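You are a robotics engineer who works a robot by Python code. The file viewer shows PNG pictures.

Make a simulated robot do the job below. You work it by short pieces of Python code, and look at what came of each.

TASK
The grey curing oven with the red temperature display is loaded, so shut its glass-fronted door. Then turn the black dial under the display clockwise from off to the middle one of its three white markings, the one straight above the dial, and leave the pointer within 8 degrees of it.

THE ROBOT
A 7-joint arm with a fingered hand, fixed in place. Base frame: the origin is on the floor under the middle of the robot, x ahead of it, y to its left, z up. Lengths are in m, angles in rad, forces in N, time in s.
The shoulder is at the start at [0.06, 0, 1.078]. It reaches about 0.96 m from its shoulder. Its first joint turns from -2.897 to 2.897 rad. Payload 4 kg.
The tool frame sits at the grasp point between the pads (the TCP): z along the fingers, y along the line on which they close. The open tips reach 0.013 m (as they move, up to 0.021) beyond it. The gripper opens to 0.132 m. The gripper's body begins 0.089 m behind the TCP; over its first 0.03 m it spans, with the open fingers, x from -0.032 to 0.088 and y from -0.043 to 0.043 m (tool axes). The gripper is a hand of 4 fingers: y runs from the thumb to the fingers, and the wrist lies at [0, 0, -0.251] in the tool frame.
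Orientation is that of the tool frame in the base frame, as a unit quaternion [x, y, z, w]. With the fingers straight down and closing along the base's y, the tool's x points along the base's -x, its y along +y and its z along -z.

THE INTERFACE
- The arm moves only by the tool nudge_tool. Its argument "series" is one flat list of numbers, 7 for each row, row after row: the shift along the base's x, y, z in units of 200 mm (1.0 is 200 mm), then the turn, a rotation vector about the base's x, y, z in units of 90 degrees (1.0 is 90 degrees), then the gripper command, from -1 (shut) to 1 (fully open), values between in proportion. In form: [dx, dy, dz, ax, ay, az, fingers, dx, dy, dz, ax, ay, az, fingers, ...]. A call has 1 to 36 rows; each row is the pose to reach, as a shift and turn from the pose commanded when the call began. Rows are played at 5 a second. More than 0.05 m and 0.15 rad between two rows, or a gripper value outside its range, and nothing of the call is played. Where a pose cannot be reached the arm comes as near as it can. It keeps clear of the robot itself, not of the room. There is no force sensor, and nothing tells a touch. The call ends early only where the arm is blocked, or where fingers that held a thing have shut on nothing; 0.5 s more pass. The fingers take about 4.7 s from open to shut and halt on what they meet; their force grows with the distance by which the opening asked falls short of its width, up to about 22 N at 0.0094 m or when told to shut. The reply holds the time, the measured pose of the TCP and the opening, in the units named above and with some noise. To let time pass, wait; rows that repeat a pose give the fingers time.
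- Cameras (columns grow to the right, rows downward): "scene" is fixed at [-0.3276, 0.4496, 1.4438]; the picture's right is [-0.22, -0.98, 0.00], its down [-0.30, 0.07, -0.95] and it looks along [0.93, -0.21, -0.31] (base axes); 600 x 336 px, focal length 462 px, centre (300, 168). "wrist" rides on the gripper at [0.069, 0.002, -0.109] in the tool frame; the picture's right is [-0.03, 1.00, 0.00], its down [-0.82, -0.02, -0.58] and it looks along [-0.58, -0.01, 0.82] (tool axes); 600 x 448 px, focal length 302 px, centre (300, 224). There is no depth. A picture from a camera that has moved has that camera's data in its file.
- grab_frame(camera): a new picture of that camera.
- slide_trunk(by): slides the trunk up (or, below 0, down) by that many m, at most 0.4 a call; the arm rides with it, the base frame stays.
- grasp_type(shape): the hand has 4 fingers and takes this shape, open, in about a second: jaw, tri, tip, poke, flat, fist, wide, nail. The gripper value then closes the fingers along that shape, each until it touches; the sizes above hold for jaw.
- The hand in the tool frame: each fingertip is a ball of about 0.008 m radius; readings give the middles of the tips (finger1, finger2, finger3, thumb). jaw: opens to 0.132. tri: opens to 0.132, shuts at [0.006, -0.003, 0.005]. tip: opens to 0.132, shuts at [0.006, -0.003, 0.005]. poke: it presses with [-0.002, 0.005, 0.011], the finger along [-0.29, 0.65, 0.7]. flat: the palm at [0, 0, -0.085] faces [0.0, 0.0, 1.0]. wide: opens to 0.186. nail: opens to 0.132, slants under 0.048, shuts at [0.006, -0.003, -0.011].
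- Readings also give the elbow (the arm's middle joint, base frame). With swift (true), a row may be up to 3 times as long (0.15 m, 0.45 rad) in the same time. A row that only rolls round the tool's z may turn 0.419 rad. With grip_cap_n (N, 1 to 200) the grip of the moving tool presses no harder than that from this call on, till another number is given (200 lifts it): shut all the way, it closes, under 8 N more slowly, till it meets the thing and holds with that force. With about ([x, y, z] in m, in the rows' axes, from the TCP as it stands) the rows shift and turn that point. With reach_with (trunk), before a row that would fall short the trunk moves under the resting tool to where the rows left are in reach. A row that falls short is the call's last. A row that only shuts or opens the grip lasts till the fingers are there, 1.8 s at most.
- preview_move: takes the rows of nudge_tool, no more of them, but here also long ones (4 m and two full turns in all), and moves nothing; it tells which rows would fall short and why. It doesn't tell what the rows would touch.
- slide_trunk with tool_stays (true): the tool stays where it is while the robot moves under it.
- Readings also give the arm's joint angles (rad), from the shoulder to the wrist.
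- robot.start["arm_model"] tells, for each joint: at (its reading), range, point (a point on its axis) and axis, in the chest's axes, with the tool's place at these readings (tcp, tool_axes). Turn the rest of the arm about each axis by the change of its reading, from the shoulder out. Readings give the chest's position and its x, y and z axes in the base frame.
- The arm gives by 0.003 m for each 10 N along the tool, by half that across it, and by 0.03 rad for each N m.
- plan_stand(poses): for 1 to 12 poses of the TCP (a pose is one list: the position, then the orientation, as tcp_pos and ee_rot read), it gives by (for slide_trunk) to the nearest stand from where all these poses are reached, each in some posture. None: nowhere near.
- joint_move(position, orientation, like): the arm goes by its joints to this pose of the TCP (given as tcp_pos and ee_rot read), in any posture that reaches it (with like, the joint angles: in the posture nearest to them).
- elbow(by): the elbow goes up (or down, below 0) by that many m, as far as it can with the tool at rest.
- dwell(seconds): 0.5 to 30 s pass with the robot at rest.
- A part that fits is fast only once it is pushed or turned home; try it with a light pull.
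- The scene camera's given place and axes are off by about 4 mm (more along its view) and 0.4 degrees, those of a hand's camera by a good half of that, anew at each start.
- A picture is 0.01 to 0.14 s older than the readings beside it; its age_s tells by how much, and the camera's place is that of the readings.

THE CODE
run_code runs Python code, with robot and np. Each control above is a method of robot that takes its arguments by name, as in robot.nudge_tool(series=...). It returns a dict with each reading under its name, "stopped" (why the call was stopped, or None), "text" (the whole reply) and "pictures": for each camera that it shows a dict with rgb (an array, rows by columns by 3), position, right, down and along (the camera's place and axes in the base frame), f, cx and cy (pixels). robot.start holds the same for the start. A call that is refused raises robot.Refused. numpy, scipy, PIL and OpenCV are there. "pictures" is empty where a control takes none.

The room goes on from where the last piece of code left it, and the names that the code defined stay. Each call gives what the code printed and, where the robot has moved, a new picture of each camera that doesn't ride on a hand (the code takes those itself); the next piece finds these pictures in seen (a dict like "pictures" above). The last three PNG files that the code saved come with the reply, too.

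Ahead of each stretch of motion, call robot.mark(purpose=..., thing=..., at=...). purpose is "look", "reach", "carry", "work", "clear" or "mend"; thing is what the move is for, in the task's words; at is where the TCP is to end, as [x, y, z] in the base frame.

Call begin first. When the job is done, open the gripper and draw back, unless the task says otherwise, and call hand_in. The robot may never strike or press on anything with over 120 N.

Request:
begin()

```text
The code runs in /workdir/runs/start0.
t: 0.0
tcp_pos: [0.447, -0.0443, 1.1945]
ee_rot: [0.001, 1.0, 0.0, 0.0]
gripper_width: 0.1319
shape: jaw
fingertips: [[0.0176, 0.0742, 0.0047], [-0.0175, 0.0741, 0.0052], [-0.0186, -0.0742, 0.0044], [0.0184, -0.0747, 0.005]]
joint angles: [0.096, 0.052, -0.019, 1.63, 0.002, 1.459, -1.686]
elbow: [0.1155, -0.0053, 1.447]
trunk travel left (down, up): [-0.523, 0.067]
chest position: [0.0001, -0.0001, 1.0777]
chest axes: [[1.0, 0.0, -0.0001], [0.0, 1.0, 0.0], [0.0001, 0.0, 1.0]]
at 0 s; pictures: scene
```

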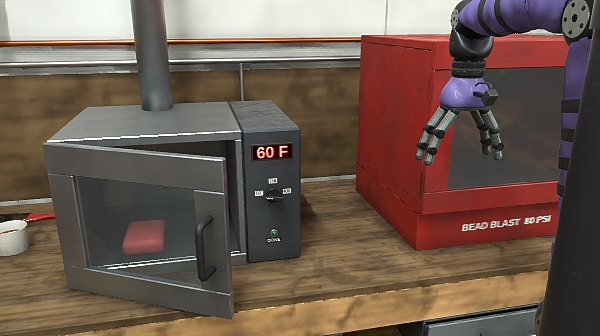

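```python
from PIL import Image
import json
s=robot.start
print({k:v for k,v in s.items() if k not in('pictures','text')})
r=robot.grab_frame(camera='scene'); sc=r['pictures']['scene']
r=robot.grab_frame(camera='wrist'); wr0=r['pictures']['wrist']
for p in (sc,wr0): print({k:v for k,v in p.items() if k!='rgb'})
Image.fromarray(sc['rgb']).resize((1800,1008),Image.LANCZOS).save('scene.png')
Image.fromarray(wr0['rgb']).resize((1200,896),Image.LANCZOS).save('wrist.png')
```

```text
{'stopped': None, 't': 0.0, 'tcp_pos': [0.447, -0.0443, 1.1945], 'ee_rot': [0.001, 1.0, 0.0, 0.0], 'gripper_width': 0.1319, 'shape': 'jaw', 'fingertips': [[0.0176, 0.0742, 0.0047], [-0.0175, 0.0741, 0.0052], [-0.0186, -0.0742, 0.0044], [0.0184, -0.0747, 0.005]], 'joint angles': [0.096, 0.052, -0.019, 1.63, 0.002, 1.459, -1.686], 'elbow': [0.1155, -0.0053, 1.447], 'trunk travel left (down, up)': [-0.523, 0.067], 'chest position': [0.0001, -0.0001, 1.0777], 'chest axes': [[1.0, 0.0, -0.0001], [0.0, 1.0, 0.0], [0.0001, 0.0, 1.0]], 'arm_model': {'at': [0.09512, 0.05201, -0.01868, 1.63066, 0.00105, 1.45875, -1.68512], 'range': [[-2.86234, 2.86234], [-1.46608, 2.05949], [-2.56563, 2.56563], [0.03491, 2.56563], [-2.86234, 2.86234], [-2.00713, 2.00713], [-3.00197, 3.00197]], 'point': [[0.0599, 0.0, -0.1654], [0.0598, 0.0, 0.0002], [0.0656, -0.0006, 0.111], [0.1162, -0.0061, 0.3674], [0.2247, -0.0185, 0.3929], [0.4465, -0.0439, 0.3678], [0.4466, -0.0439, 0.2978]], 'axis': [[0.0001, 0.0, -1.0], [0.0951, 0.9955, 0.0], [0.0517, -0.005, 0.9987], [0.1137, 0.9935, -0.0009], [0.9873, -0.1131, -0.1115], [0.1138, 0.9935, 0.0001], [0.0003, 0.0, -1.0]], 'slides': [False, False, False, False, False, False, False], 'tcp': [0.4466, -0.0439, 0.1165], 'tool_axes': [[-1.0, -0.0004, -0.0003], [-0.0004, 1.0, 0.0], [0.0003,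 0.0, -1.0]]}}
{'position': array([-0.3276,  0.4496,  1.4438]), 'right': array([-0.2194, -0.9756,  0.    ]), 'down': array([-0.2989,  0.0672, -0.9519]), 'along': array([ 0.9287, -0.2088, -0.3064]), 'f': 461.6, 'cx': 300.0, 'cy': 168.0, 'age_s': 0.056}
{'position': array([ 0.3778, -0.0411,  1.3019]), 'right': array([ 2.590e-02,  9.997e-01, -9.000e-04]), 'down': array([ 0.8163, -0.0206,  0.5773]), 'along': array([ 0.577 , -0.0156, -0.8165]), 'f': 301.9, 'cx': 300.0, 'cy': 224.0, 'age_s': 0.019}
at 0 s; pictures: scene.png, wrist.png
```

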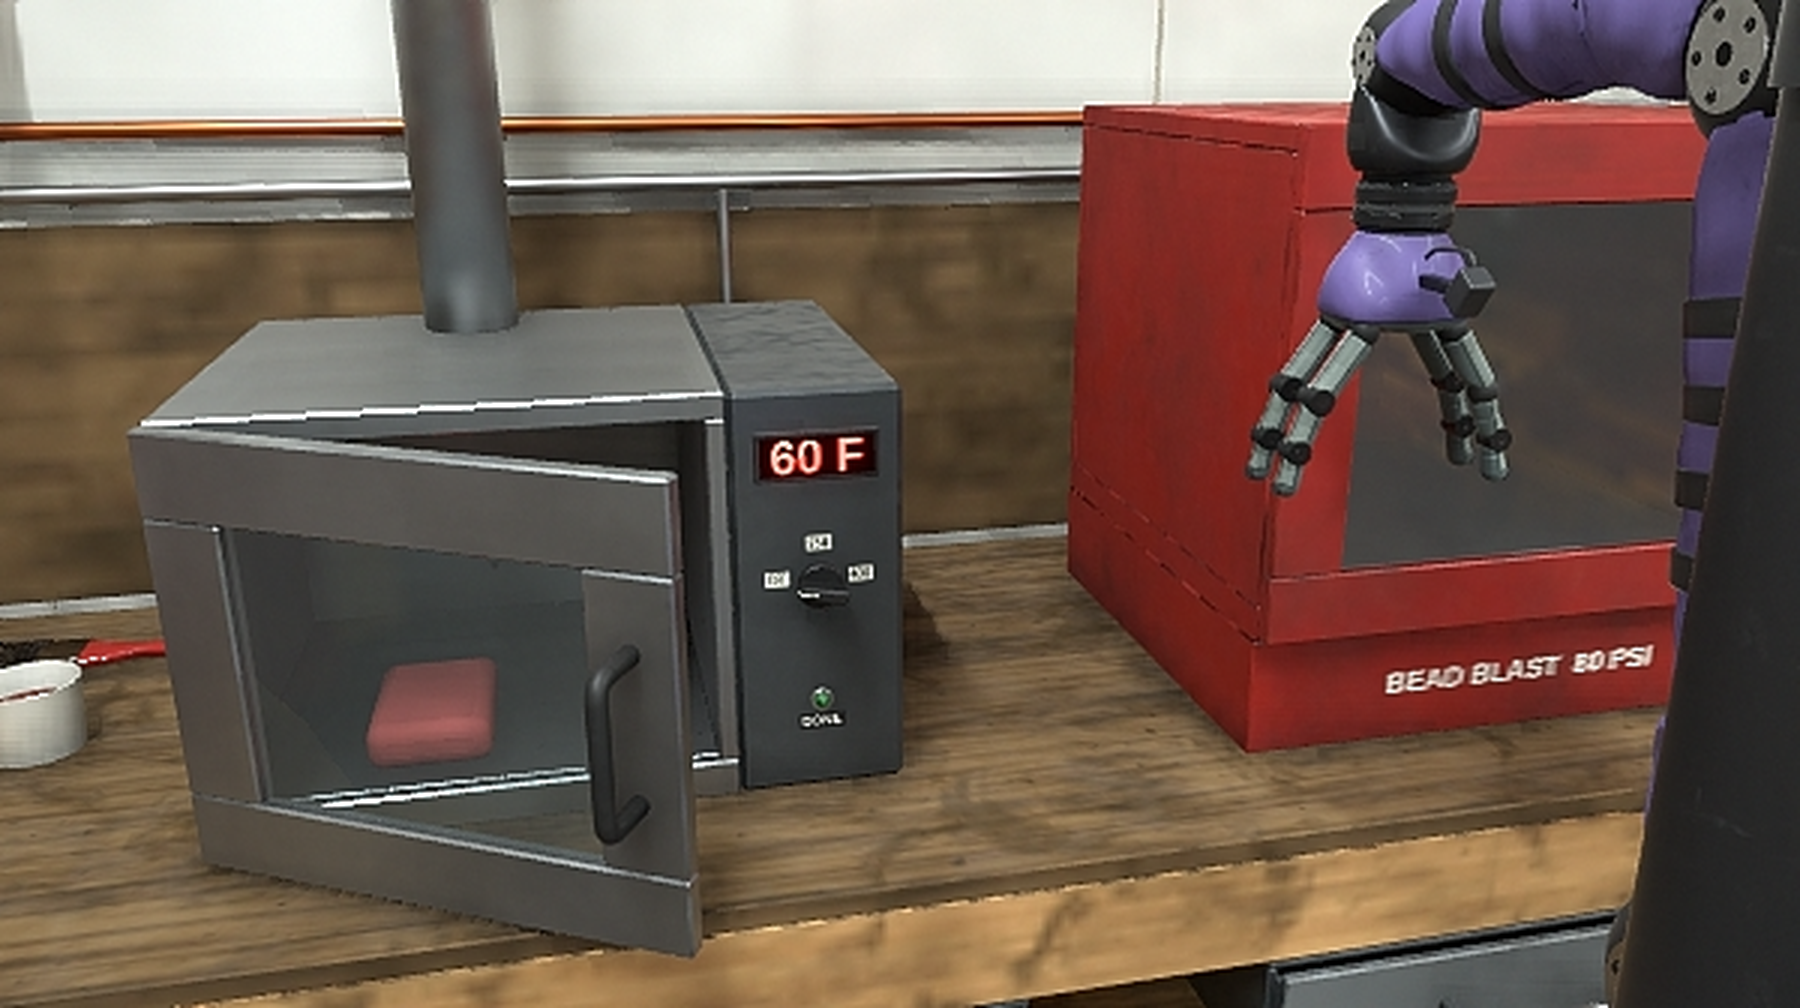

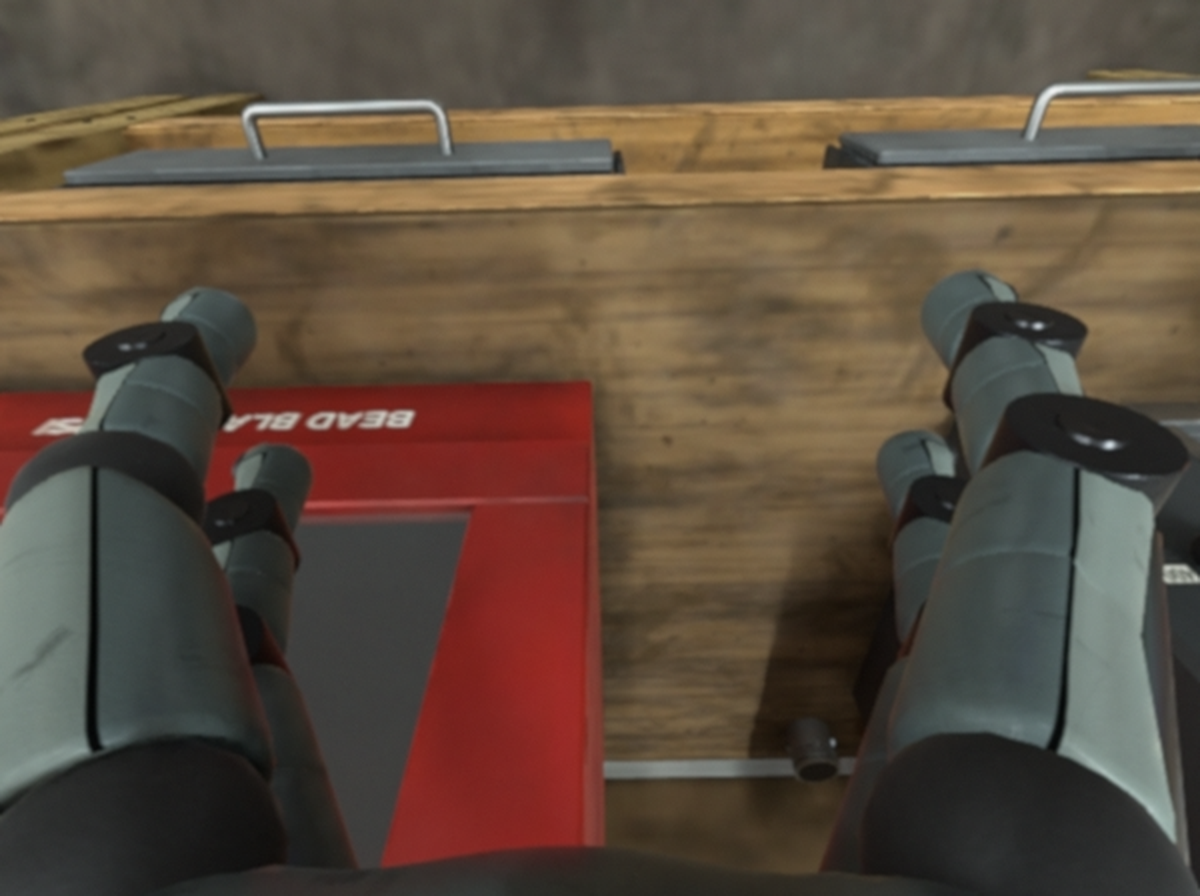

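```python
def ray(p,u,v):
    d=np.array(p['along'])+np.array(p['right'])*(u-p['cx'])/p['f']+np.array(p['down'])*(v-p['cy'])/p['f']
    return np.array(p['position']),d/np.linalg.norm(d)
def tri(*rs):
    A=np.zeros((3,3));b=np.zeros(3)
    for o,d in rs:
        M=np.eye(3)-np.outer(d,d);A+=M;b+=M@o
    x=np.linalg.solve(A,b)
    return x,[np.linalg.norm(np.cross(x-o,d)) for o,d in rs]
def onpl(p,u,v,ax,val):
    o,d=ray(p,u,v);return o+d*(val-o[ax])/d[ax]
def proj(p,X):
    d=np.array(X)-p['position'];z=d@p['along']
    return np.array([p['cx']+p['f']*(d@p['right'])/z,p['cy']+p['f']*(d@p['down'])/z])
def crop(p,box,k,name):
    im=Image.fromarray(p['rgb']).crop(box);im.resize((im.width*k,im.height*k),Image.BICUBIC).save(name)
np.set_printoptions(precision=4,suppress=True)
c,e=tri(ray(sc,1248/3,752/3),ray(wr0,591/2,381/2));print(c,e)
zb=c[2]
for n,(u,v) in dict(panelBR=(901,771),panelBL=(744,789),doorBhinge=(205,864),doorBfree=(696,957),edge1=(900,903),edge2=(1600,815)).items():
    print(n,onpl(sc,u/3,v/3,2,zb))
print(onpl(wr0,300,103,2,zb),onpl(wr0,550,98,2,zb),onpl(wr0,50,110,2,zb))
# average several frames
fr=[robot.grab_frame(camera='scene')['pictures']['scene']['rgb'].astype(float) for i in range(6)]
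sca=dict(sc);sca['rgb']=np.mean(fr,0).astype(np.uint8)
crop(sca,(225,120,325,275),8,'a.png')
crop(sca,(30,120,260,330),6,'b.png')
```

```text
[ 0.5994 -0.0523  0.9034] [np.float64(0.0021473470982900328), np.float64(0.002147347098290106)]
panelBR [0.6331 0.2328 0.9034]
panelBL [0.632  0.3581 0.9034]
doorBhinge [0.6102 0.7407 0.9034]
doorBfree [0.4275 0.4119 0.9034]
edge1 [0.4566 0.2733 0.9034]
edge2 [ 0.4523 -0.264   0.9034]
[ 0.4728 -0.0439  0.9034] [0.4749 0.268  0.9034] [ 0.4731 -0.3633  0.9034]
at 0 s; pictures: a.png, b.png
```

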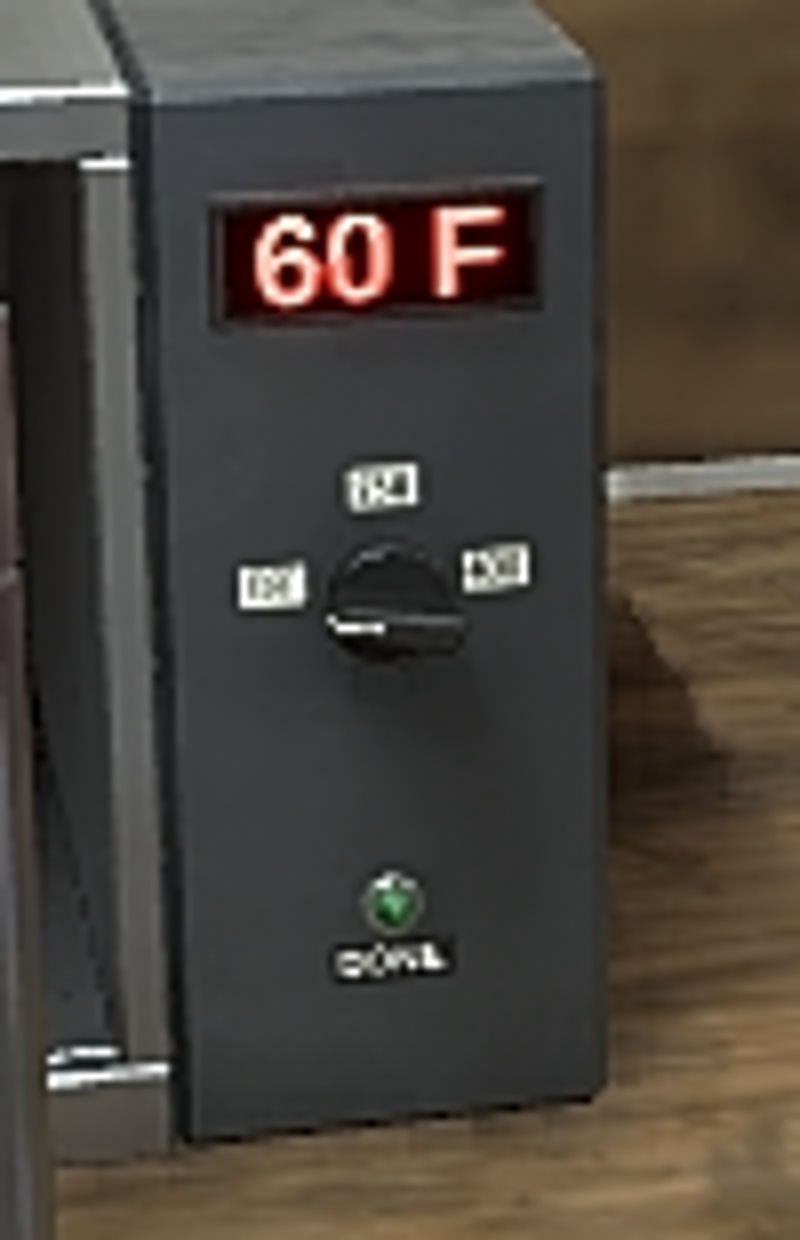

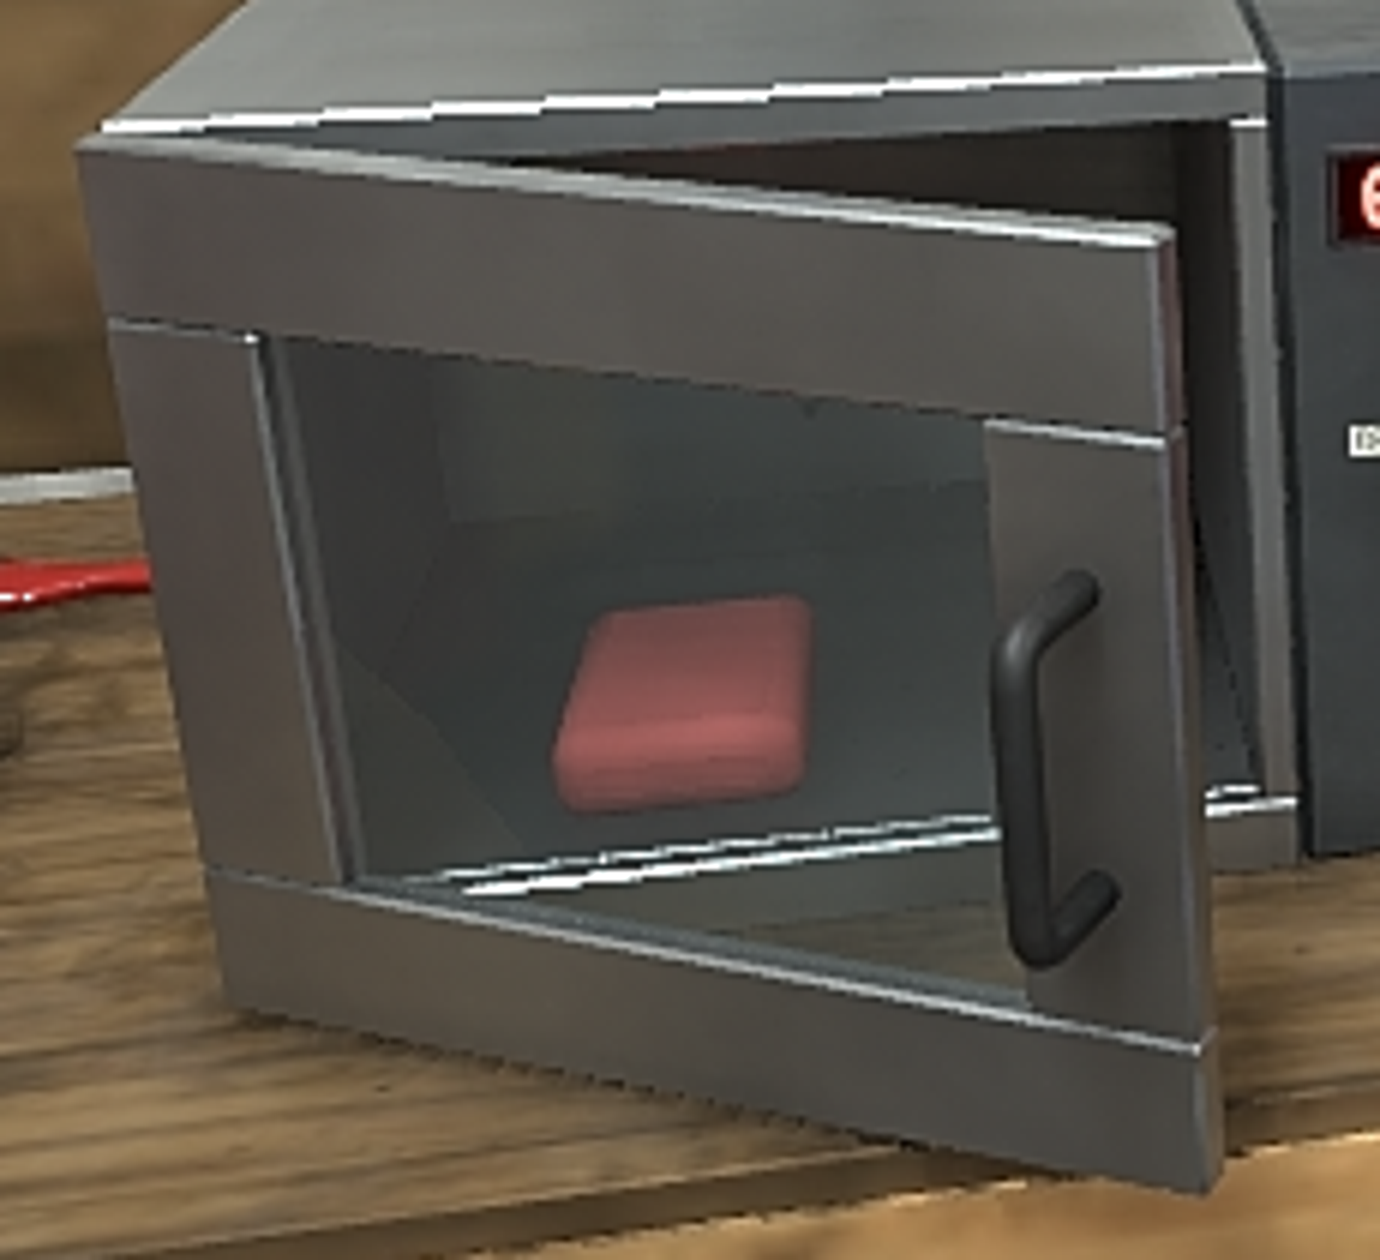

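```python
from scipy.spatial.transform import Rotation as Rot, Slerp
A=lambda u,v:(225+u/8,120+v/8)
B=lambda u,v:(30+u/6,120+v/6)
for n,uv in dict(pTL=A(152,105),pTR=A(597,80),mL=A(272,586),mT=A(382,486),mR=A(496,567),led=A(392,902)).items(): print(n,onpl(sc,*uv,0,0.632))
print('bodyTL',onpl(sc,*B(100,130),0,0.632))
for zz in (0.9034,0.908,0.913):
    h=onpl(sc,*B(232,1010),2,zz);f=onpl(sc,*B(1208,1195),2,zz);print(zz,h,f,np.linalg.norm(h-f))
h=onpl(sc,*B(232,1010),2,0.906);f=onpl(sc,*B(1208,1195),2,0.906)
dd=(f-h)/np.linalg.norm(f-h);nn=np.array([dd[1],-dd[0],0]);print(dd,nn)
def ondoor(u,v,off=0):
    o,d=ray(sc,u,v);t=((h+nn*off-o)@nn)/(d@nn);X=o+d*t;return X,(X-h)@dd
for n,uv in dict(TL=B(78,150),TR=B(1155,245),railR=B(1168,443),winTR=B(985,425),hTop=B(1080,590),hBot=B(1100,890),botrail=B(1198,1048)).items(): print(n,ondoor(*uv))

def rows_from(p0,R0,poses,grips):
    out=[]
    for (p,R),g in zip(poses,grips):
        out+=list((np.array(p)-p0)/0.2)+list((R*R0.inv()).as_rotvec()/(np.pi/2))+[float(g)]
    return [float(x) for x in out]
def Rxz(x,z):
    z=np.array(z,float);z/=np.linalg.norm(z);x=np.array(x,float);x-=z*(x@z);x/=np.linalg.norm(x)
    return Rot.from_matrix(np.c_[x,np.cross(z,x),z])
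P0=np.array(s['tcp_pos']);R0=Rot.from_quat(s['ee_rot'])
RA=Rxz([0,1,0],[1,0,0])
print(np.degrees((RA*R0.inv()).magnitude()))
def bez(pts,t):
    pts=[np.array(p,float) for p in pts]
    while len(pts)>1: pts=[a*(1-t)+b*t for a,b in zip(pts[:-1],pts[1:])]
    return pts[0]
sl=Slerp([0,1],Rot.concatenate([R0,RA]))
N=24
poses=[(bez([P0,[0.36,0.15,1.18],[0.33,0.38,1.17],[0.38,0.47,1.17]],(i+1)/N),sl(min(1,(i+1)/18))) for i in range(N)]
print(robot.preview_move(series=rows_from(P0,R0,poses,[0]*N))['text'])
```

```text
pTL [0.632  0.3559 1.2137]
pTR [0.632  0.2347 1.2143]
mL [0.632  0.3276 1.0747]
mT [0.632  0.2961 1.1018]
mR [0.632 0.264 1.075]
led [0.632  0.2955 0.9743]
bodyTL [0.632  0.7401 1.2169]
0.9034 [0.6086 0.7397 0.9034] [0.4273 0.4132 0.9034] 0.37346435218598895
0.908 [0.6007 0.7372 0.908 ] [0.4208 0.4135 0.908 ] 0.3702853440067597
0.913 [0.592  0.7345 0.913 ] [0.4139 0.4138 0.913 ] 0.3668299003336842
[-0.4856 -0.8742  0.    ] [-0.8742  0.4856  0.    ]
TL (array([0.6046, 0.7392, 1.2173]), np.float64(-0.001023145877558456))
TR (array([0.424 , 0.4139, 1.2179]), np.float64(0.37100386434054006))
railR (array([0.4236, 0.4133, 1.1587]), np.float64(0.3717442911702524))
winTR (array([0.452 , 0.4643, 1.158 ]), np.float64(0.3133637432326452))
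hTop (array([0.4387, 0.4404, 1.109 ]), np.float64(0.34070879741443605))
hBot (array([0.4386, 0.4403, 1.0092]), np.float64(0.34087541194820653))
botrail (array([0.424 , 0.414 , 0.9591]), np.float64(0.37094489947356646))
119.93386262245063
would fall short: row 18, 19, 20, 21, 22, 23, 24 (row 18: the arm would meet the robot's body; short by 0.009 m and 0.052 rad; another posture of the arm reaches the last pose; with reach_with the robot looks for a place from which the rows are in reach)
fingertips at the last pose, as now bent (base frame): [[0.385, 0.489, 1.243], [0.385, 0.453, 1.243], [0.385, 0.452, 1.095], [0.385, 0.488, 1.095]]
at 0 s; pictures: scene
```

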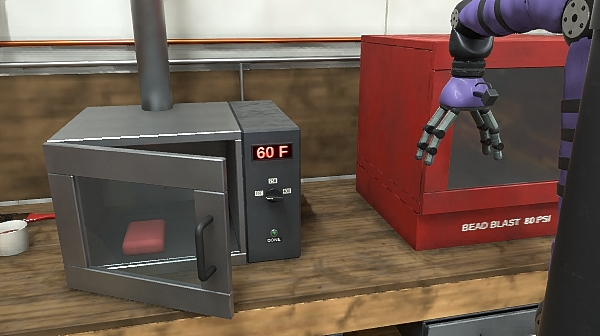

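```python
def Rypr(yaw,pitch,roll):
    # base: tool z=+X, tool x=+Y ; pitch>0 fingers down ; roll>0 clockwise seen from robot
    return Rot.from_euler('ZYX',[yaw,pitch,roll],degrees=True)*RA
def approach(R1,P1,N=20):
    sl=Slerp([0,1],Rot.concatenate([R0,R1]))
    return [(bez([P0,[0.39,0.14,1.19],[0.345,0.36,1.19],P1],(i+1)/N),sl((i+1)/N)) for i in range(N)]
for yaw,pitch in [(0,0),(10,0),(20,0),(0,20),(10,20),(0,30),(10,30),(0,40),(-10,40)]:
    R1=Rypr(yaw,pitch,0)
    poses=approach(R1,[0.39,0.49,1.19])
    poses+=[([0.45,0.46,1.19],R1),([0.52,0.43,1.19],R1),([0.6,0.42,1.19],Rypr(0,pitch/2,0)),([0.53,0.38,1.17],Rypr(0,pitch/3,0)),([0.52,0.296,1.07],Rypr(0,0,10)),([0.61,0.296,1.07],Rypr(0,0,10)),([0.61,0.296,1.07],Rypr(0,0,50)),([0.61,0.296,1.07],Rypr(0,0,95)),([0.50,0.296,1.07],Rypr(0,0,95))]
    print(yaw,pitch,robot.preview_move(series=rows_from(P0,R0,poses,[0]*len(poses)))['text'].split('\n')[0])
```

```text
0 0 would fall short: row 18, 19, 20, 21, 25, 26, 27, 28, 29 (row 18: the arm would meet the robot's body; short by 0.011 m and 0.052 rad; another posture of the arm reaches the last pose; with reach_with the robot looks for a place from which the rows are in reach)
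10 0 would fall short: row 19, 20, 25, 26, 27, 28, 29 (row 19: the arm would meet the robot's body; short by 0.009 m and 0.052 rad; another posture of the arm reaches the last pose; with reach_with the robot looks for a place from which the rows are in reach)
20 0 every row is in reach
0 20 would fall short: row 29 (row 29: the arm would meet the robot's body; short by 0.052 m and 0.0 rad; another posture of the arm reaches the last pose; with reach_with the robot looks for a place from which the rows are in reach)
10 20 would fall short: row 29 (row 29: the arm would meet the robot's body; short by 0.052 m and 0.0 rad; another posture of the arm reaches the last pose; with reach_with the robot looks for a place from which the rows are in reach)
0 30 would fall short: row 29 (row 29: the arm would meet the robot's body; short by 0.052 m and 0.0 rad; another posture of the arm reaches the last pose; with reach_with the robot looks for a place from which the rows are in reach)
10 30 would fall short: row 29 (row 29: the arm would meet the robot's body; short by 0.049 m and 0.0 rad; another posture of the arm reaches the last pose; with reach_with the robot looks for a place from which the rows are in reach)
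0 40 would fall short: row 29 (row 29: the arm would meet the robot's body; short by 0.049 m and 0.0 rad; another posture of the arm reaches the last pose; with reach_with the robot looks for a place from which the rows are in reach)
-10 40 would fall short: row 29 (row 29: the arm would meet the robot's body; short by 0.048 m and 0.0 rad; another posture of the arm reaches the last pose; with reach_with the robot looks for a place from which the rows are in reach)
at 0 s; pictures: scene
```

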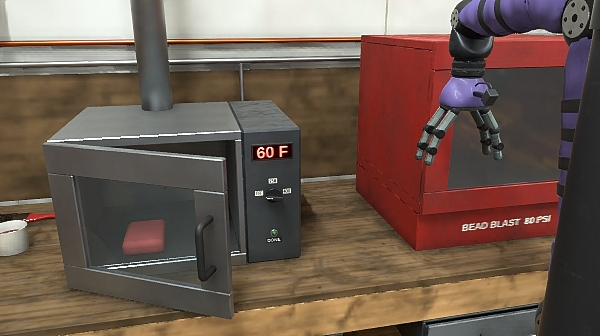

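```python
am=s['arm_model'];q0=np.array(am['at']);rng=np.array(am['range']);pts=np.array(am['point']);axs=np.array(am['axis']);axs/=np.linalg.norm(axs,axis=1)[:,None]
def fk(q,zc=1.0777):
    R=np.eye(3);t=np.zeros(3);P=[];Ax=[]
    for i in range(7):
        P.append(R@pts[i]+t);Ax.append(R@axs[i])
        Ri=Rot.from_rotvec(axs[i]*(q[i]-q0[i])).as_matrix()
        t=t+R@(pts[i]-Ri@pts[i]);R=R@Ri
    o=np.array([0,0,zc])
    return R@np.array(am['tcp'])+t+o,Rot.from_matrix(R@np.array(am['tool_axes']).T),np.array(P)+o,np.array(Ax)
def ik(q,p,R,zc=1.0777):
    q=q.copy()
    for it in range(60):
        pp,RR,P,Ax=fk(q,zc)
        e=np.r_[np.array(p)-pp,(R*RR.inv()).as_rotvec()]
        if np.linalg.norm(e)<1e-5:break
        J=np.vstack([np.cross(Ax,pp-P).T,Ax.T])
        dq=J.T@np.linalg.solve(J@J.T+1e-5*np.eye(6),e)
        q+=dq*min(1,0.1/np.abs(dq).max())
    return q
for yaw,pitch,dz in [(20,0,0),(10,20,0),(0,10,-0.2)]:
    R1=Rypr(yaw,pitch,0)
    poses=approach(R1,[0.39,0.49,1.19])
    poses+=[([0.45,0.46,1.19],R1),([0.52,0.43,1.19],R1),([0.6,0.42,1.19],Rypr(0,pitch/2,0)),([0.53,0.38,1.17],Rypr(0,pitch/3,0)),([0.52,0.296,1.07],Rypr(0,0,10)),([0.61,0.296,1.07],Rypr(0,0,10)),([0.61,0.296,1.07],Rypr(0,0,50)),([0.61,0.296,1.07],Rypr(0,0,95)),([0.50,0.296,1.07],Rypr(0,0,95))]
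    q=q0.copy();print(yaw,pitch,dz)
    for i,(p,R) in enumerate(poses):
        zc=1.0777+dz*min(1,(i+1)/10)
        q=ik(q,p,R,zc)
        if i in(9,19,22,24,25,27,28):print(i+1,q.round(2),fk(q,zc)[2][3].round(2))
```

```text
20 0 0
10 [-0.09 -0.43  0.35  2.29  0.66  0.53 -1.05] [-0.06  0.    1.43]
20 [ 0.91 -0.69  1.95  2.05  1.26 -0.65 -0.37] [-0.06  0.21  1.35]
23 [ 1.42 -0.95  1.92  1.69  1.6  -0.43 -0.61] [0.05 0.31 1.28]
25 [ 1.31 -0.94  2.04  2.28  1.02 -0.74  0.38] [0.01 0.31 1.28]
26 [ 1.56 -0.99  2.08  2.08  0.86 -0.7   0.44] [0.09 0.32 1.26]
28 [ 1.82 -0.76  2.46  2.08  0.9  -0.96  1.63] [0.15 0.26 1.33]
29 [ 1.59 -0.64  2.5   2.32  1.08 -1.11  1.6 ] [0.09 0.24 1.36]
10 20 0
10 [-0.01 -0.37  0.5   2.15  0.3   0.69 -0.57] [-0.04  0.02  1.43]
20 [ 0.87 -1.12  1.42  1.78  0.52  0.48  0.62] [-0.13  0.28  1.24]
23 [ 1.37 -1.19  1.53  1.63  0.6   0.22  0.6 ] [0.03 0.34 1.22]
25 [ 1.18 -1.29  1.77  2.28  0.77 -0.43  0.83] [-0.04  0.34  1.17]
26 [ 1.45 -1.26  1.82  2.08  0.67 -0.48  0.85] [0.05 0.36 1.18]
28 [ 1.65 -0.89  2.21  2.08  0.89 -0.8   1.8 ] [0.11 0.3  1.29]
29 [ 1.36 -0.8   2.2   2.32  1.08 -0.9   1.73] [0.03 0.28 1.32]
0 10 -0.2
10 [ 0.07 -0.36  0.51  1.56  0.16  1.14 -0.42] [-0.04  0.03  1.24]
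20 [ 1.03 -1.01  1.27  1.26  0.17  0.88  0.83] [-0.07  0.28  1.08]
23 [ 1.45 -0.92  1.47  1.26  0.22  0.47  0.72] [0.06 0.29 1.1 ]
25 [ 1.05 -1.02  1.32  2.12  0.3  -0.11  0.85] [-0.06  0.29  1.08]
26 [ 1.34 -0.96  1.49  1.93  0.29 -0.17  0.85] [0.03 0.3  1.09]
28 [ 1.34 -0.74  1.66  1.93  0.94 -0.32  1.52] [0.04 0.25 1.15]
29 [ 0.94 -0.89  1.36  2.15  1.14 -0.22  1.42] [-0.08  0.25  1.12]
at 0 s; pictures: none, as the robot has not moved
```

```python
Rw=R0.inv()
camT=dict(position=Rw.apply(wr0['position']-P0),right=Rw.apply(wr0['right']),down=Rw.apply(wr0['down']),along=Rw.apply(wr0['along']))
print(camT)
def wcam(p,R): return dict(position=np.array(p)+R.apply(camT['position']),right=R.apply(camT['right']),down=R.apply(camT['down']),along=R.apply(camT['along']),f=301.9,cx=300,cy=224)
for yaw,pitch in [(20,0),(15,10),(10,10),(15,5),(10,15)]:
    R1=Rypr(yaw,pitch,0)
    poses=approach(R1,[0.395,0.49,1.188])
    poses+=[([0.45,0.46,1.19],R1),([0.52,0.43,1.19],Rypr(yaw/2,pitch/2,0)),([0.6,0.42,1.19],Rypr(0,0,0)),([0.55,0.40,1.18],Rypr(0,0,0)),([0.53,0.33,1.14],Rypr(0,0,5)),([0.55,0.296,1.07],Rypr(0,0,10)),([0.61,0.296,1.07],Rypr(0,0,10)),([0.61,0.296,1.07],Rypr(0,0,50)),([0.61,0.296,1.07],Rypr(0,0,95)),([0.54,0.296,1.07],Rypr(0,0,95)),([0.50,0.296,1.07],Rypr(0,0,95))]
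    print(yaw,pitch,robot.preview_move(series=rows_from(P0,R0,poses,[0]*len(poses)))['text'].split('\n')[0])
R1=Rypr(15,10,0)
for i,(p,R) in enumerate(approach(R1,[0.395,0.49,1.188])):
    c=wcam(p,R);print(i+1,p.round(3),proj(c,[0.62,0.296,1.07]).round(),proj(c,[0.424,0.414,1.218]).round(),proj(c,[0.632,0.356,1.214]).round(),proj(c,[0.424,0.414,0.906]).round())
```

```text
{'position': array([ 0.0692,  0.0031, -0.1074]), 'right': array([-0.0239,  0.9997,  0.0009]), 'down': array([-0.8163, -0.019 , -0.5773]), 'along': array([-0.577 , -0.0144,  0.8165])}
20 0 every row is in reach
15 10 would fall short: row 30, 31 (row 30: the arm would meet the robot's body; short by 0.021 m and 0.0 rad; another posture of the arm reaches the last pose; with reach_with the robot looks for a place from which the rows are in reach)
10 10 would fall short: row 30 (row 30: the arm would meet the robot's body; short by 0.01 m and 0.0 rad; another posture of the arm reaches the last pose; with reach_with the robot looks for a place from which the rows are in reach)
15 5 would fall short: row 30, 31 (row 30: the arm would meet the robot's body; short by 0.021 m and 0.0 rad; another posture of the arm reaches the last pose; with reach_with the robot looks for a place from which the rows are in reach)
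10 15 would fall short: row 30 (row 30: the arm would meet the robot's body; short by 0.01 m and 0.0 rad; another posture of the arm reaches the last pose; with reach_with the robot looks for a place from which the rows are in reach)
1 [ 0.439 -0.016  1.194] [584. 252.] [1596.   89.] [806. 384.] [656.  19.]
2 [0.43  0.012 1.193] [549. 231.] [1395.   43.] [748. 344.] [612.  -6.]
3 [0.422 0.041 1.193] [517. 215.] [1236.   12.] [697. 313.] [568. -27.]
4 [0.415 0.07  1.192] [486. 202.] [1106.   -9.] [653. 288.] [524. -46.]
5 [0.408 0.099 1.192] [457. 193.] [994. -20.] [613. 269.] [479. -60.]
6 [0.401 0.128 1.191] [430. 188.] [897. -24.] [577. 255.] [435. -71.]
7 [0.395 0.157 1.191] [404. 185.] [812. -21.] [544. 244.] [390. -78.]
8 [0.39  0.186 1.191] [379. 184.] [735. -12.] [515. 236.] [344. -81.]
9 [0.385 0.215 1.191] [356. 186.] [666.   2.] [488. 231.] [298. -79.]
10 [0.381 0.243 1.19 ] [335. 191.] [605.  22.] [465. 229.] [252. -73.]
11 [0.378 0.271 1.19 ] [316. 197.] [551.  46.] [443. 228.] [207. -61.]
12 [0.375 0.299 1.19 ] [299. 204.] [503.  74.] [424. 229.] [162. -44.]
13 [0.374 0.326 1.19 ] [284. 213.] [463. 104.] [408. 231.] [119. -22.]
14 [0.373 0.352 1.189] [272. 223.] [429. 136.] [393. 234.] [78.  6.]
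15 [0.374 0.378 1.189] [261. 234.] [401. 170.] [381. 237.] [41. 39.]
16 [0.376 0.402 1.189] [253. 245.] [380. 203.] [371. 241.] [ 7. 78.]
17 [0.379 0.426 1.189] [247. 256.] [365. 236.] [363. 245.] [-21. 121.]
18 [0.383 0.448 1.189] [243. 267.] [356. 267.] [356. 249.] [-44. 167.]
19 [0.388 0.47  1.188] [241. 278.] [353. 297.] [352. 253.] [-60. 217.]
20 [0.395 0.49  1.188] [241. 288.] [354. 324.] [349. 256.] [-70. 268.]
at 0 s; pictures: scene
```

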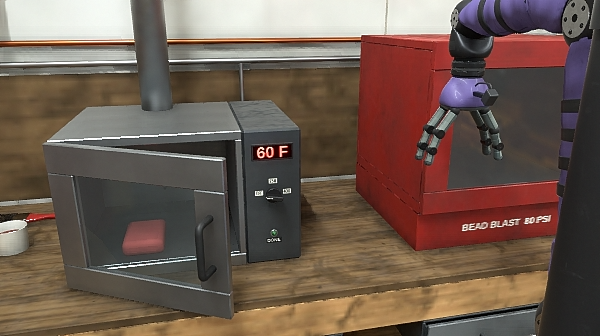

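```python
R1=Rypr(20,0,0)
path1=approach(R1,[0.395,0.49,1.188])
gr1=list(np.linspace(1,-0.7,21)[1:])
cmd=dict(p=P0.copy(),R=R0)
def go(poses,grips,**kw):
    r=robot.nudge_tool(series=rows_from(cmd['p'],cmd['R'],poses,grips),**kw)
    cmd['p']=np.array(poses[-1][0],float);cmd['R']=poses[-1][1]
    print(r['text']);print('stopped',r['stopped'],'err',np.array(r['tcp_pos'])-cmd['p'],np.degrees((Rot.from_quat(r['ee_rot'])*cmd['R'].inv()).as_rotvec()))
    return r
def prev(poses):
    print(robot.preview_move(series=rows_from(cmd['p'],cmd['R'],poses,[0]*len(poses)))['text'].split('\n')[0])
def grab(cam,n=4):
    ps=[robot.grab_frame(camera=cam)['pictures'][cam] for i in range(n)]
    p=dict(ps[-1]);p['rgb']=np.mean([x['rgb'].astype(float) for x in ps],0).astype(np.uint8)
    for k in('position','right','down','along'):p[k]=np.mean([x[k] for x in ps],0)
    return p
robot.mark(purpose='reach',thing='glass-fronted oven door',at=[0.395,0.49,1.188])
r=go(path1[:13],gr1[:13])
wr1=grab('wrist');crop(wr1,(0,0,600,448),3,'wrist.png')
```

```text
t: 3.2
tcp_pos: [0.3734, 0.3308, 1.186]
ee_rot: [0.287, 0.815, 0.413, 0.289]
gripper_width: 0.0594
shape: jaw
fingertips: [[0.0179, 0.0365, 0.0044], [-0.0187, 0.0368, 0.0052], [-0.0187, -0.0369, 0.0054], [0.0171, -0.0386, 0.005]]
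joint angles: [-0.044, -0.391, 0.728, 2.363, 0.777, 0.044, -0.77]
elbow: [-0.0565, 0.0216, 1.4273]
joints allow a turn about the tool's z of: [1.222, -4.363]
trunk travel left (down, up): [-0.523, 0.067]
chest position: [-0.0, -0.0001, 1.0777]
chest axes: [[1.0, 0.0, -0.0001], [0.0, 1.0, 0.0], [0.0001, 0.0, 1.0]]
stopped None err [-0.0005  0.005  -0.0036] [-0.0767 -0.1069  0.2481]
at 3 s; pictures: scene, wrist.png
```

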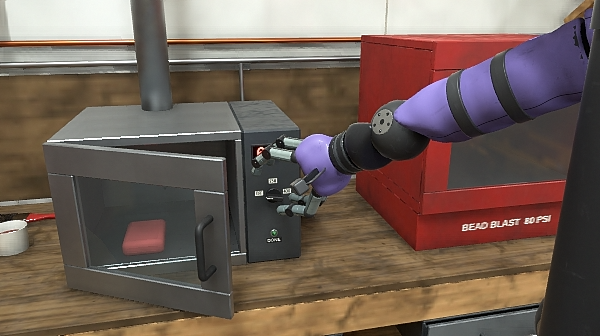

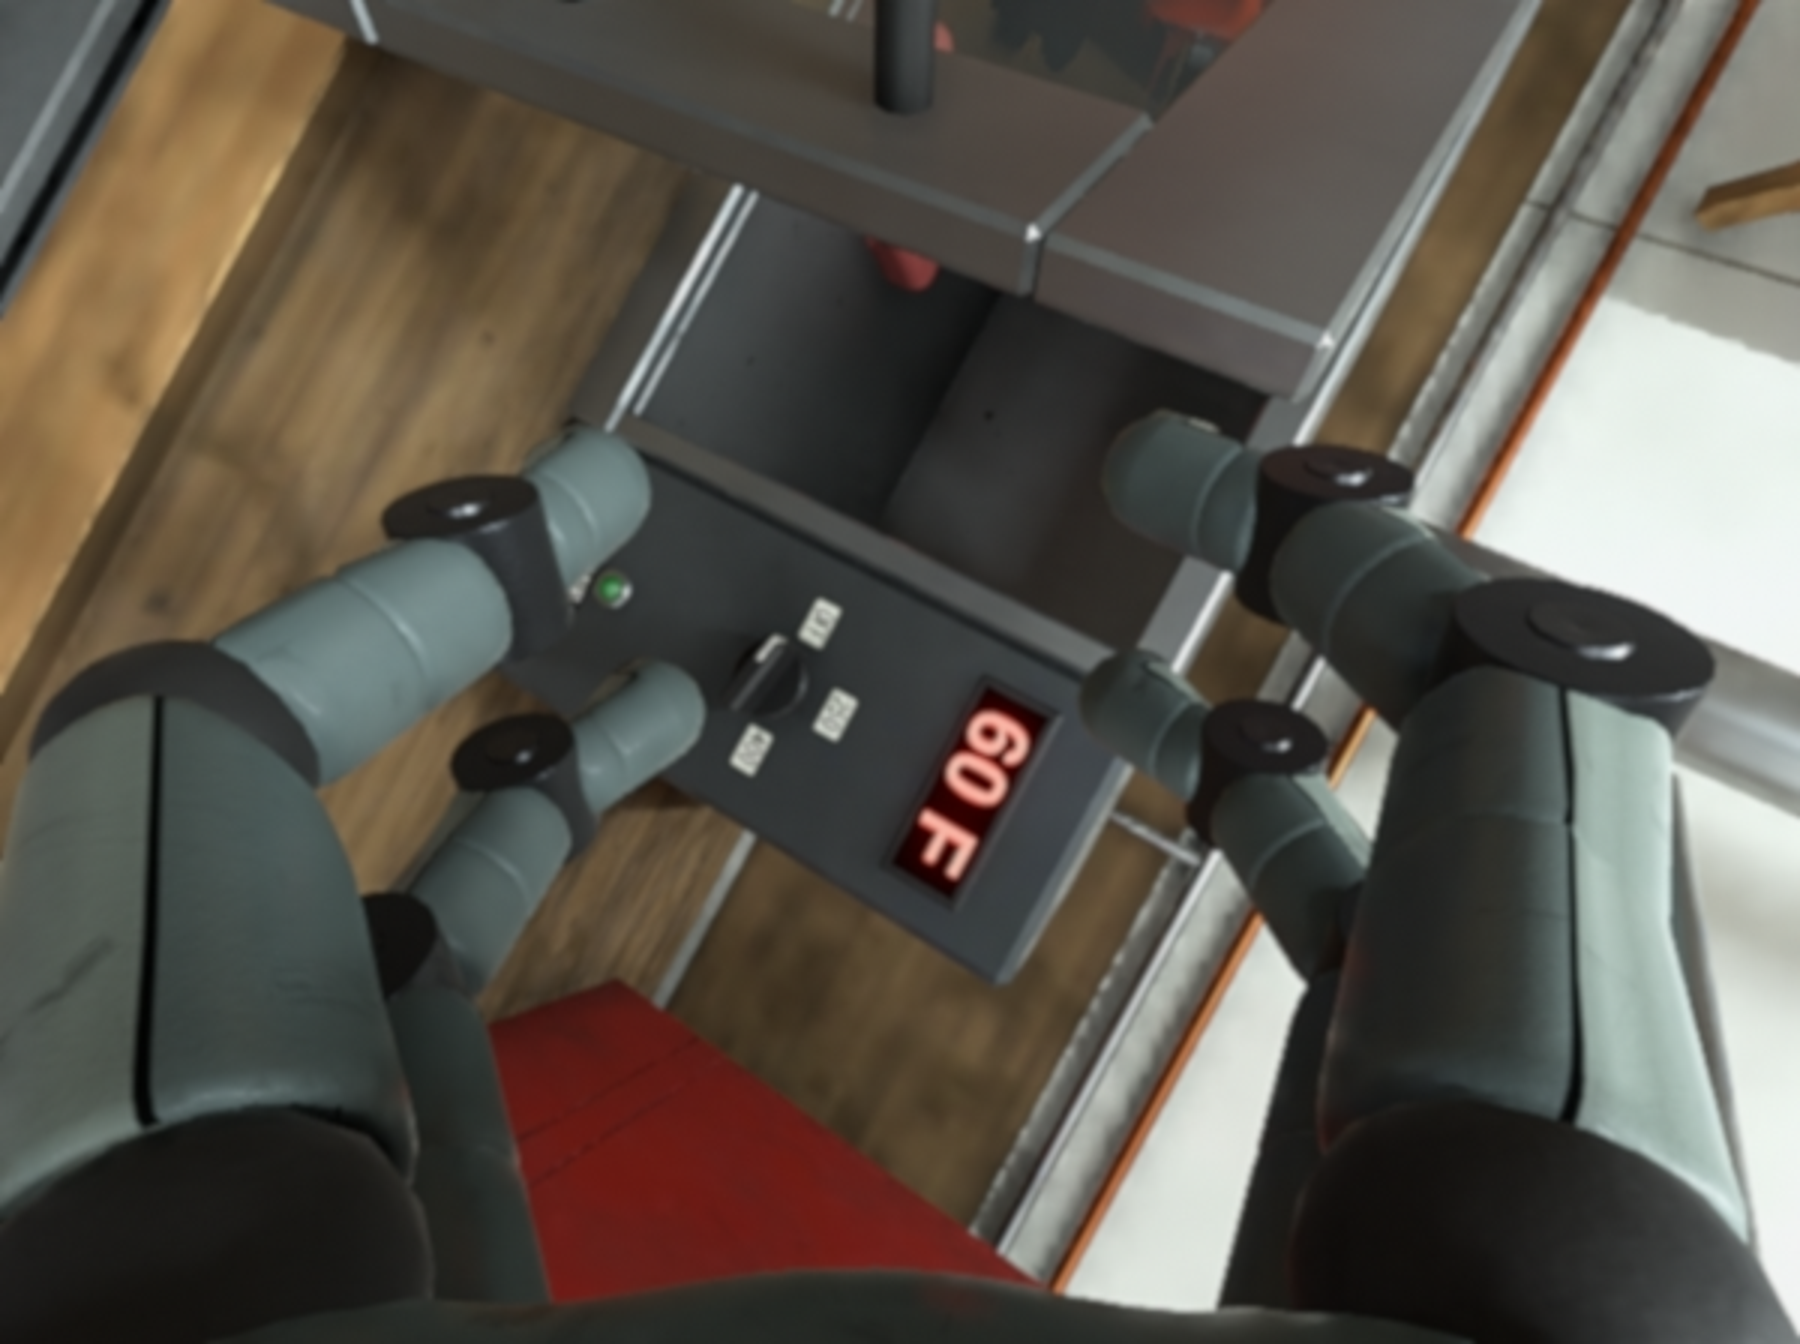

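```python
r=robot.grab_frame(camera='wrist');print(r['text'])
wr1b=grab('wrist');print(wr1['position'],wr1b['position'])
W=lambda u,v:(u/3,v/3)
pairs=dict(mL=(A(272,586),W(820,623)),mT=(A(382,486),W(835,715)),mR=(A(496,567),W(751,749)),led=(A(392,902),W(611,589)),pTR=(A(600,80),W(1000,983)),doorTR=(B(1155,245),W(1322,343)),railR=(B(1168,443),W(1035,233)),winTR=(B(985,425),W(1145,118)),botrail=(B(1198,1048),W(358,2)),red=((416,250.7),W(618,979)),hTop=(B(1080,590),W(905,100)))
for n,(a,b) in pairs.items(): print(n,*tri(ray(sc,*a),ray(wr1,*b)))
print(tri(ray(wr0,591/2,381/2),ray(wr1,*W(618,979))))
crop(wr1b,(0,0,600,448),3,'wrist.png')
crop(wr1b,(220,185,300,265),12,'a.png')
```

```text
taken
[0.2506 0.3244 1.2254] [0.2506 0.3244 1.2254]
mL [0.6419 0.3258 1.0681] [np.float64(0.0026025634487879265), np.float64(0.002602563448788003)]
mT [0.6887 0.2874 1.0795] [np.float64(0.002023332795595524), np.float64(0.002023332795595887)]
mR [0.5939 0.269  1.0871] [np.float64(0.0031995013311364924), np.float64(0.003199501331136355)]
led [0.602  0.2972 0.9873] [np.float64(0.0032591840295161916), np.float64(0.00325918402951619)]
pTR [0.6323 0.2323 1.214 ] [np.float64(0.0014479880560050386), np.float64(0.0014479880560050238)]
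doorTR [0.4235 0.4143 1.2171] [np.float64(0.0009464557139456194), np.float64(0.0009464557139457101)]
railR [0.4192 0.4134 1.1588] [np.float64(0.0014568313185041718), np.float64(0.0014568313185040944)]
winTR [0.451  0.4643 1.1567] [np.float64(0.00158523893061091), np.float64(0.0015852389306109183)]
botrail [0.4207 0.4123 0.9596] [np.float64(0.002215177968416322), np.float64(0.0022151779684162656)]
red [-0.597   0.6658  1.5927] [np.float64(0.06641908758126154), np.float64(0.06641908758126165)]
hTop [0.4335 0.44   1.1095] [np.float64(0.0016591515307633816), np.float64(0.0016591515307637704)]
(array([0.5991, 0.0389, 1.0283]), [np.float64(0.10874645549433266), np.float64(0.10874645549433284)])
at 3 s; pictures: wrist.png, a.png
```

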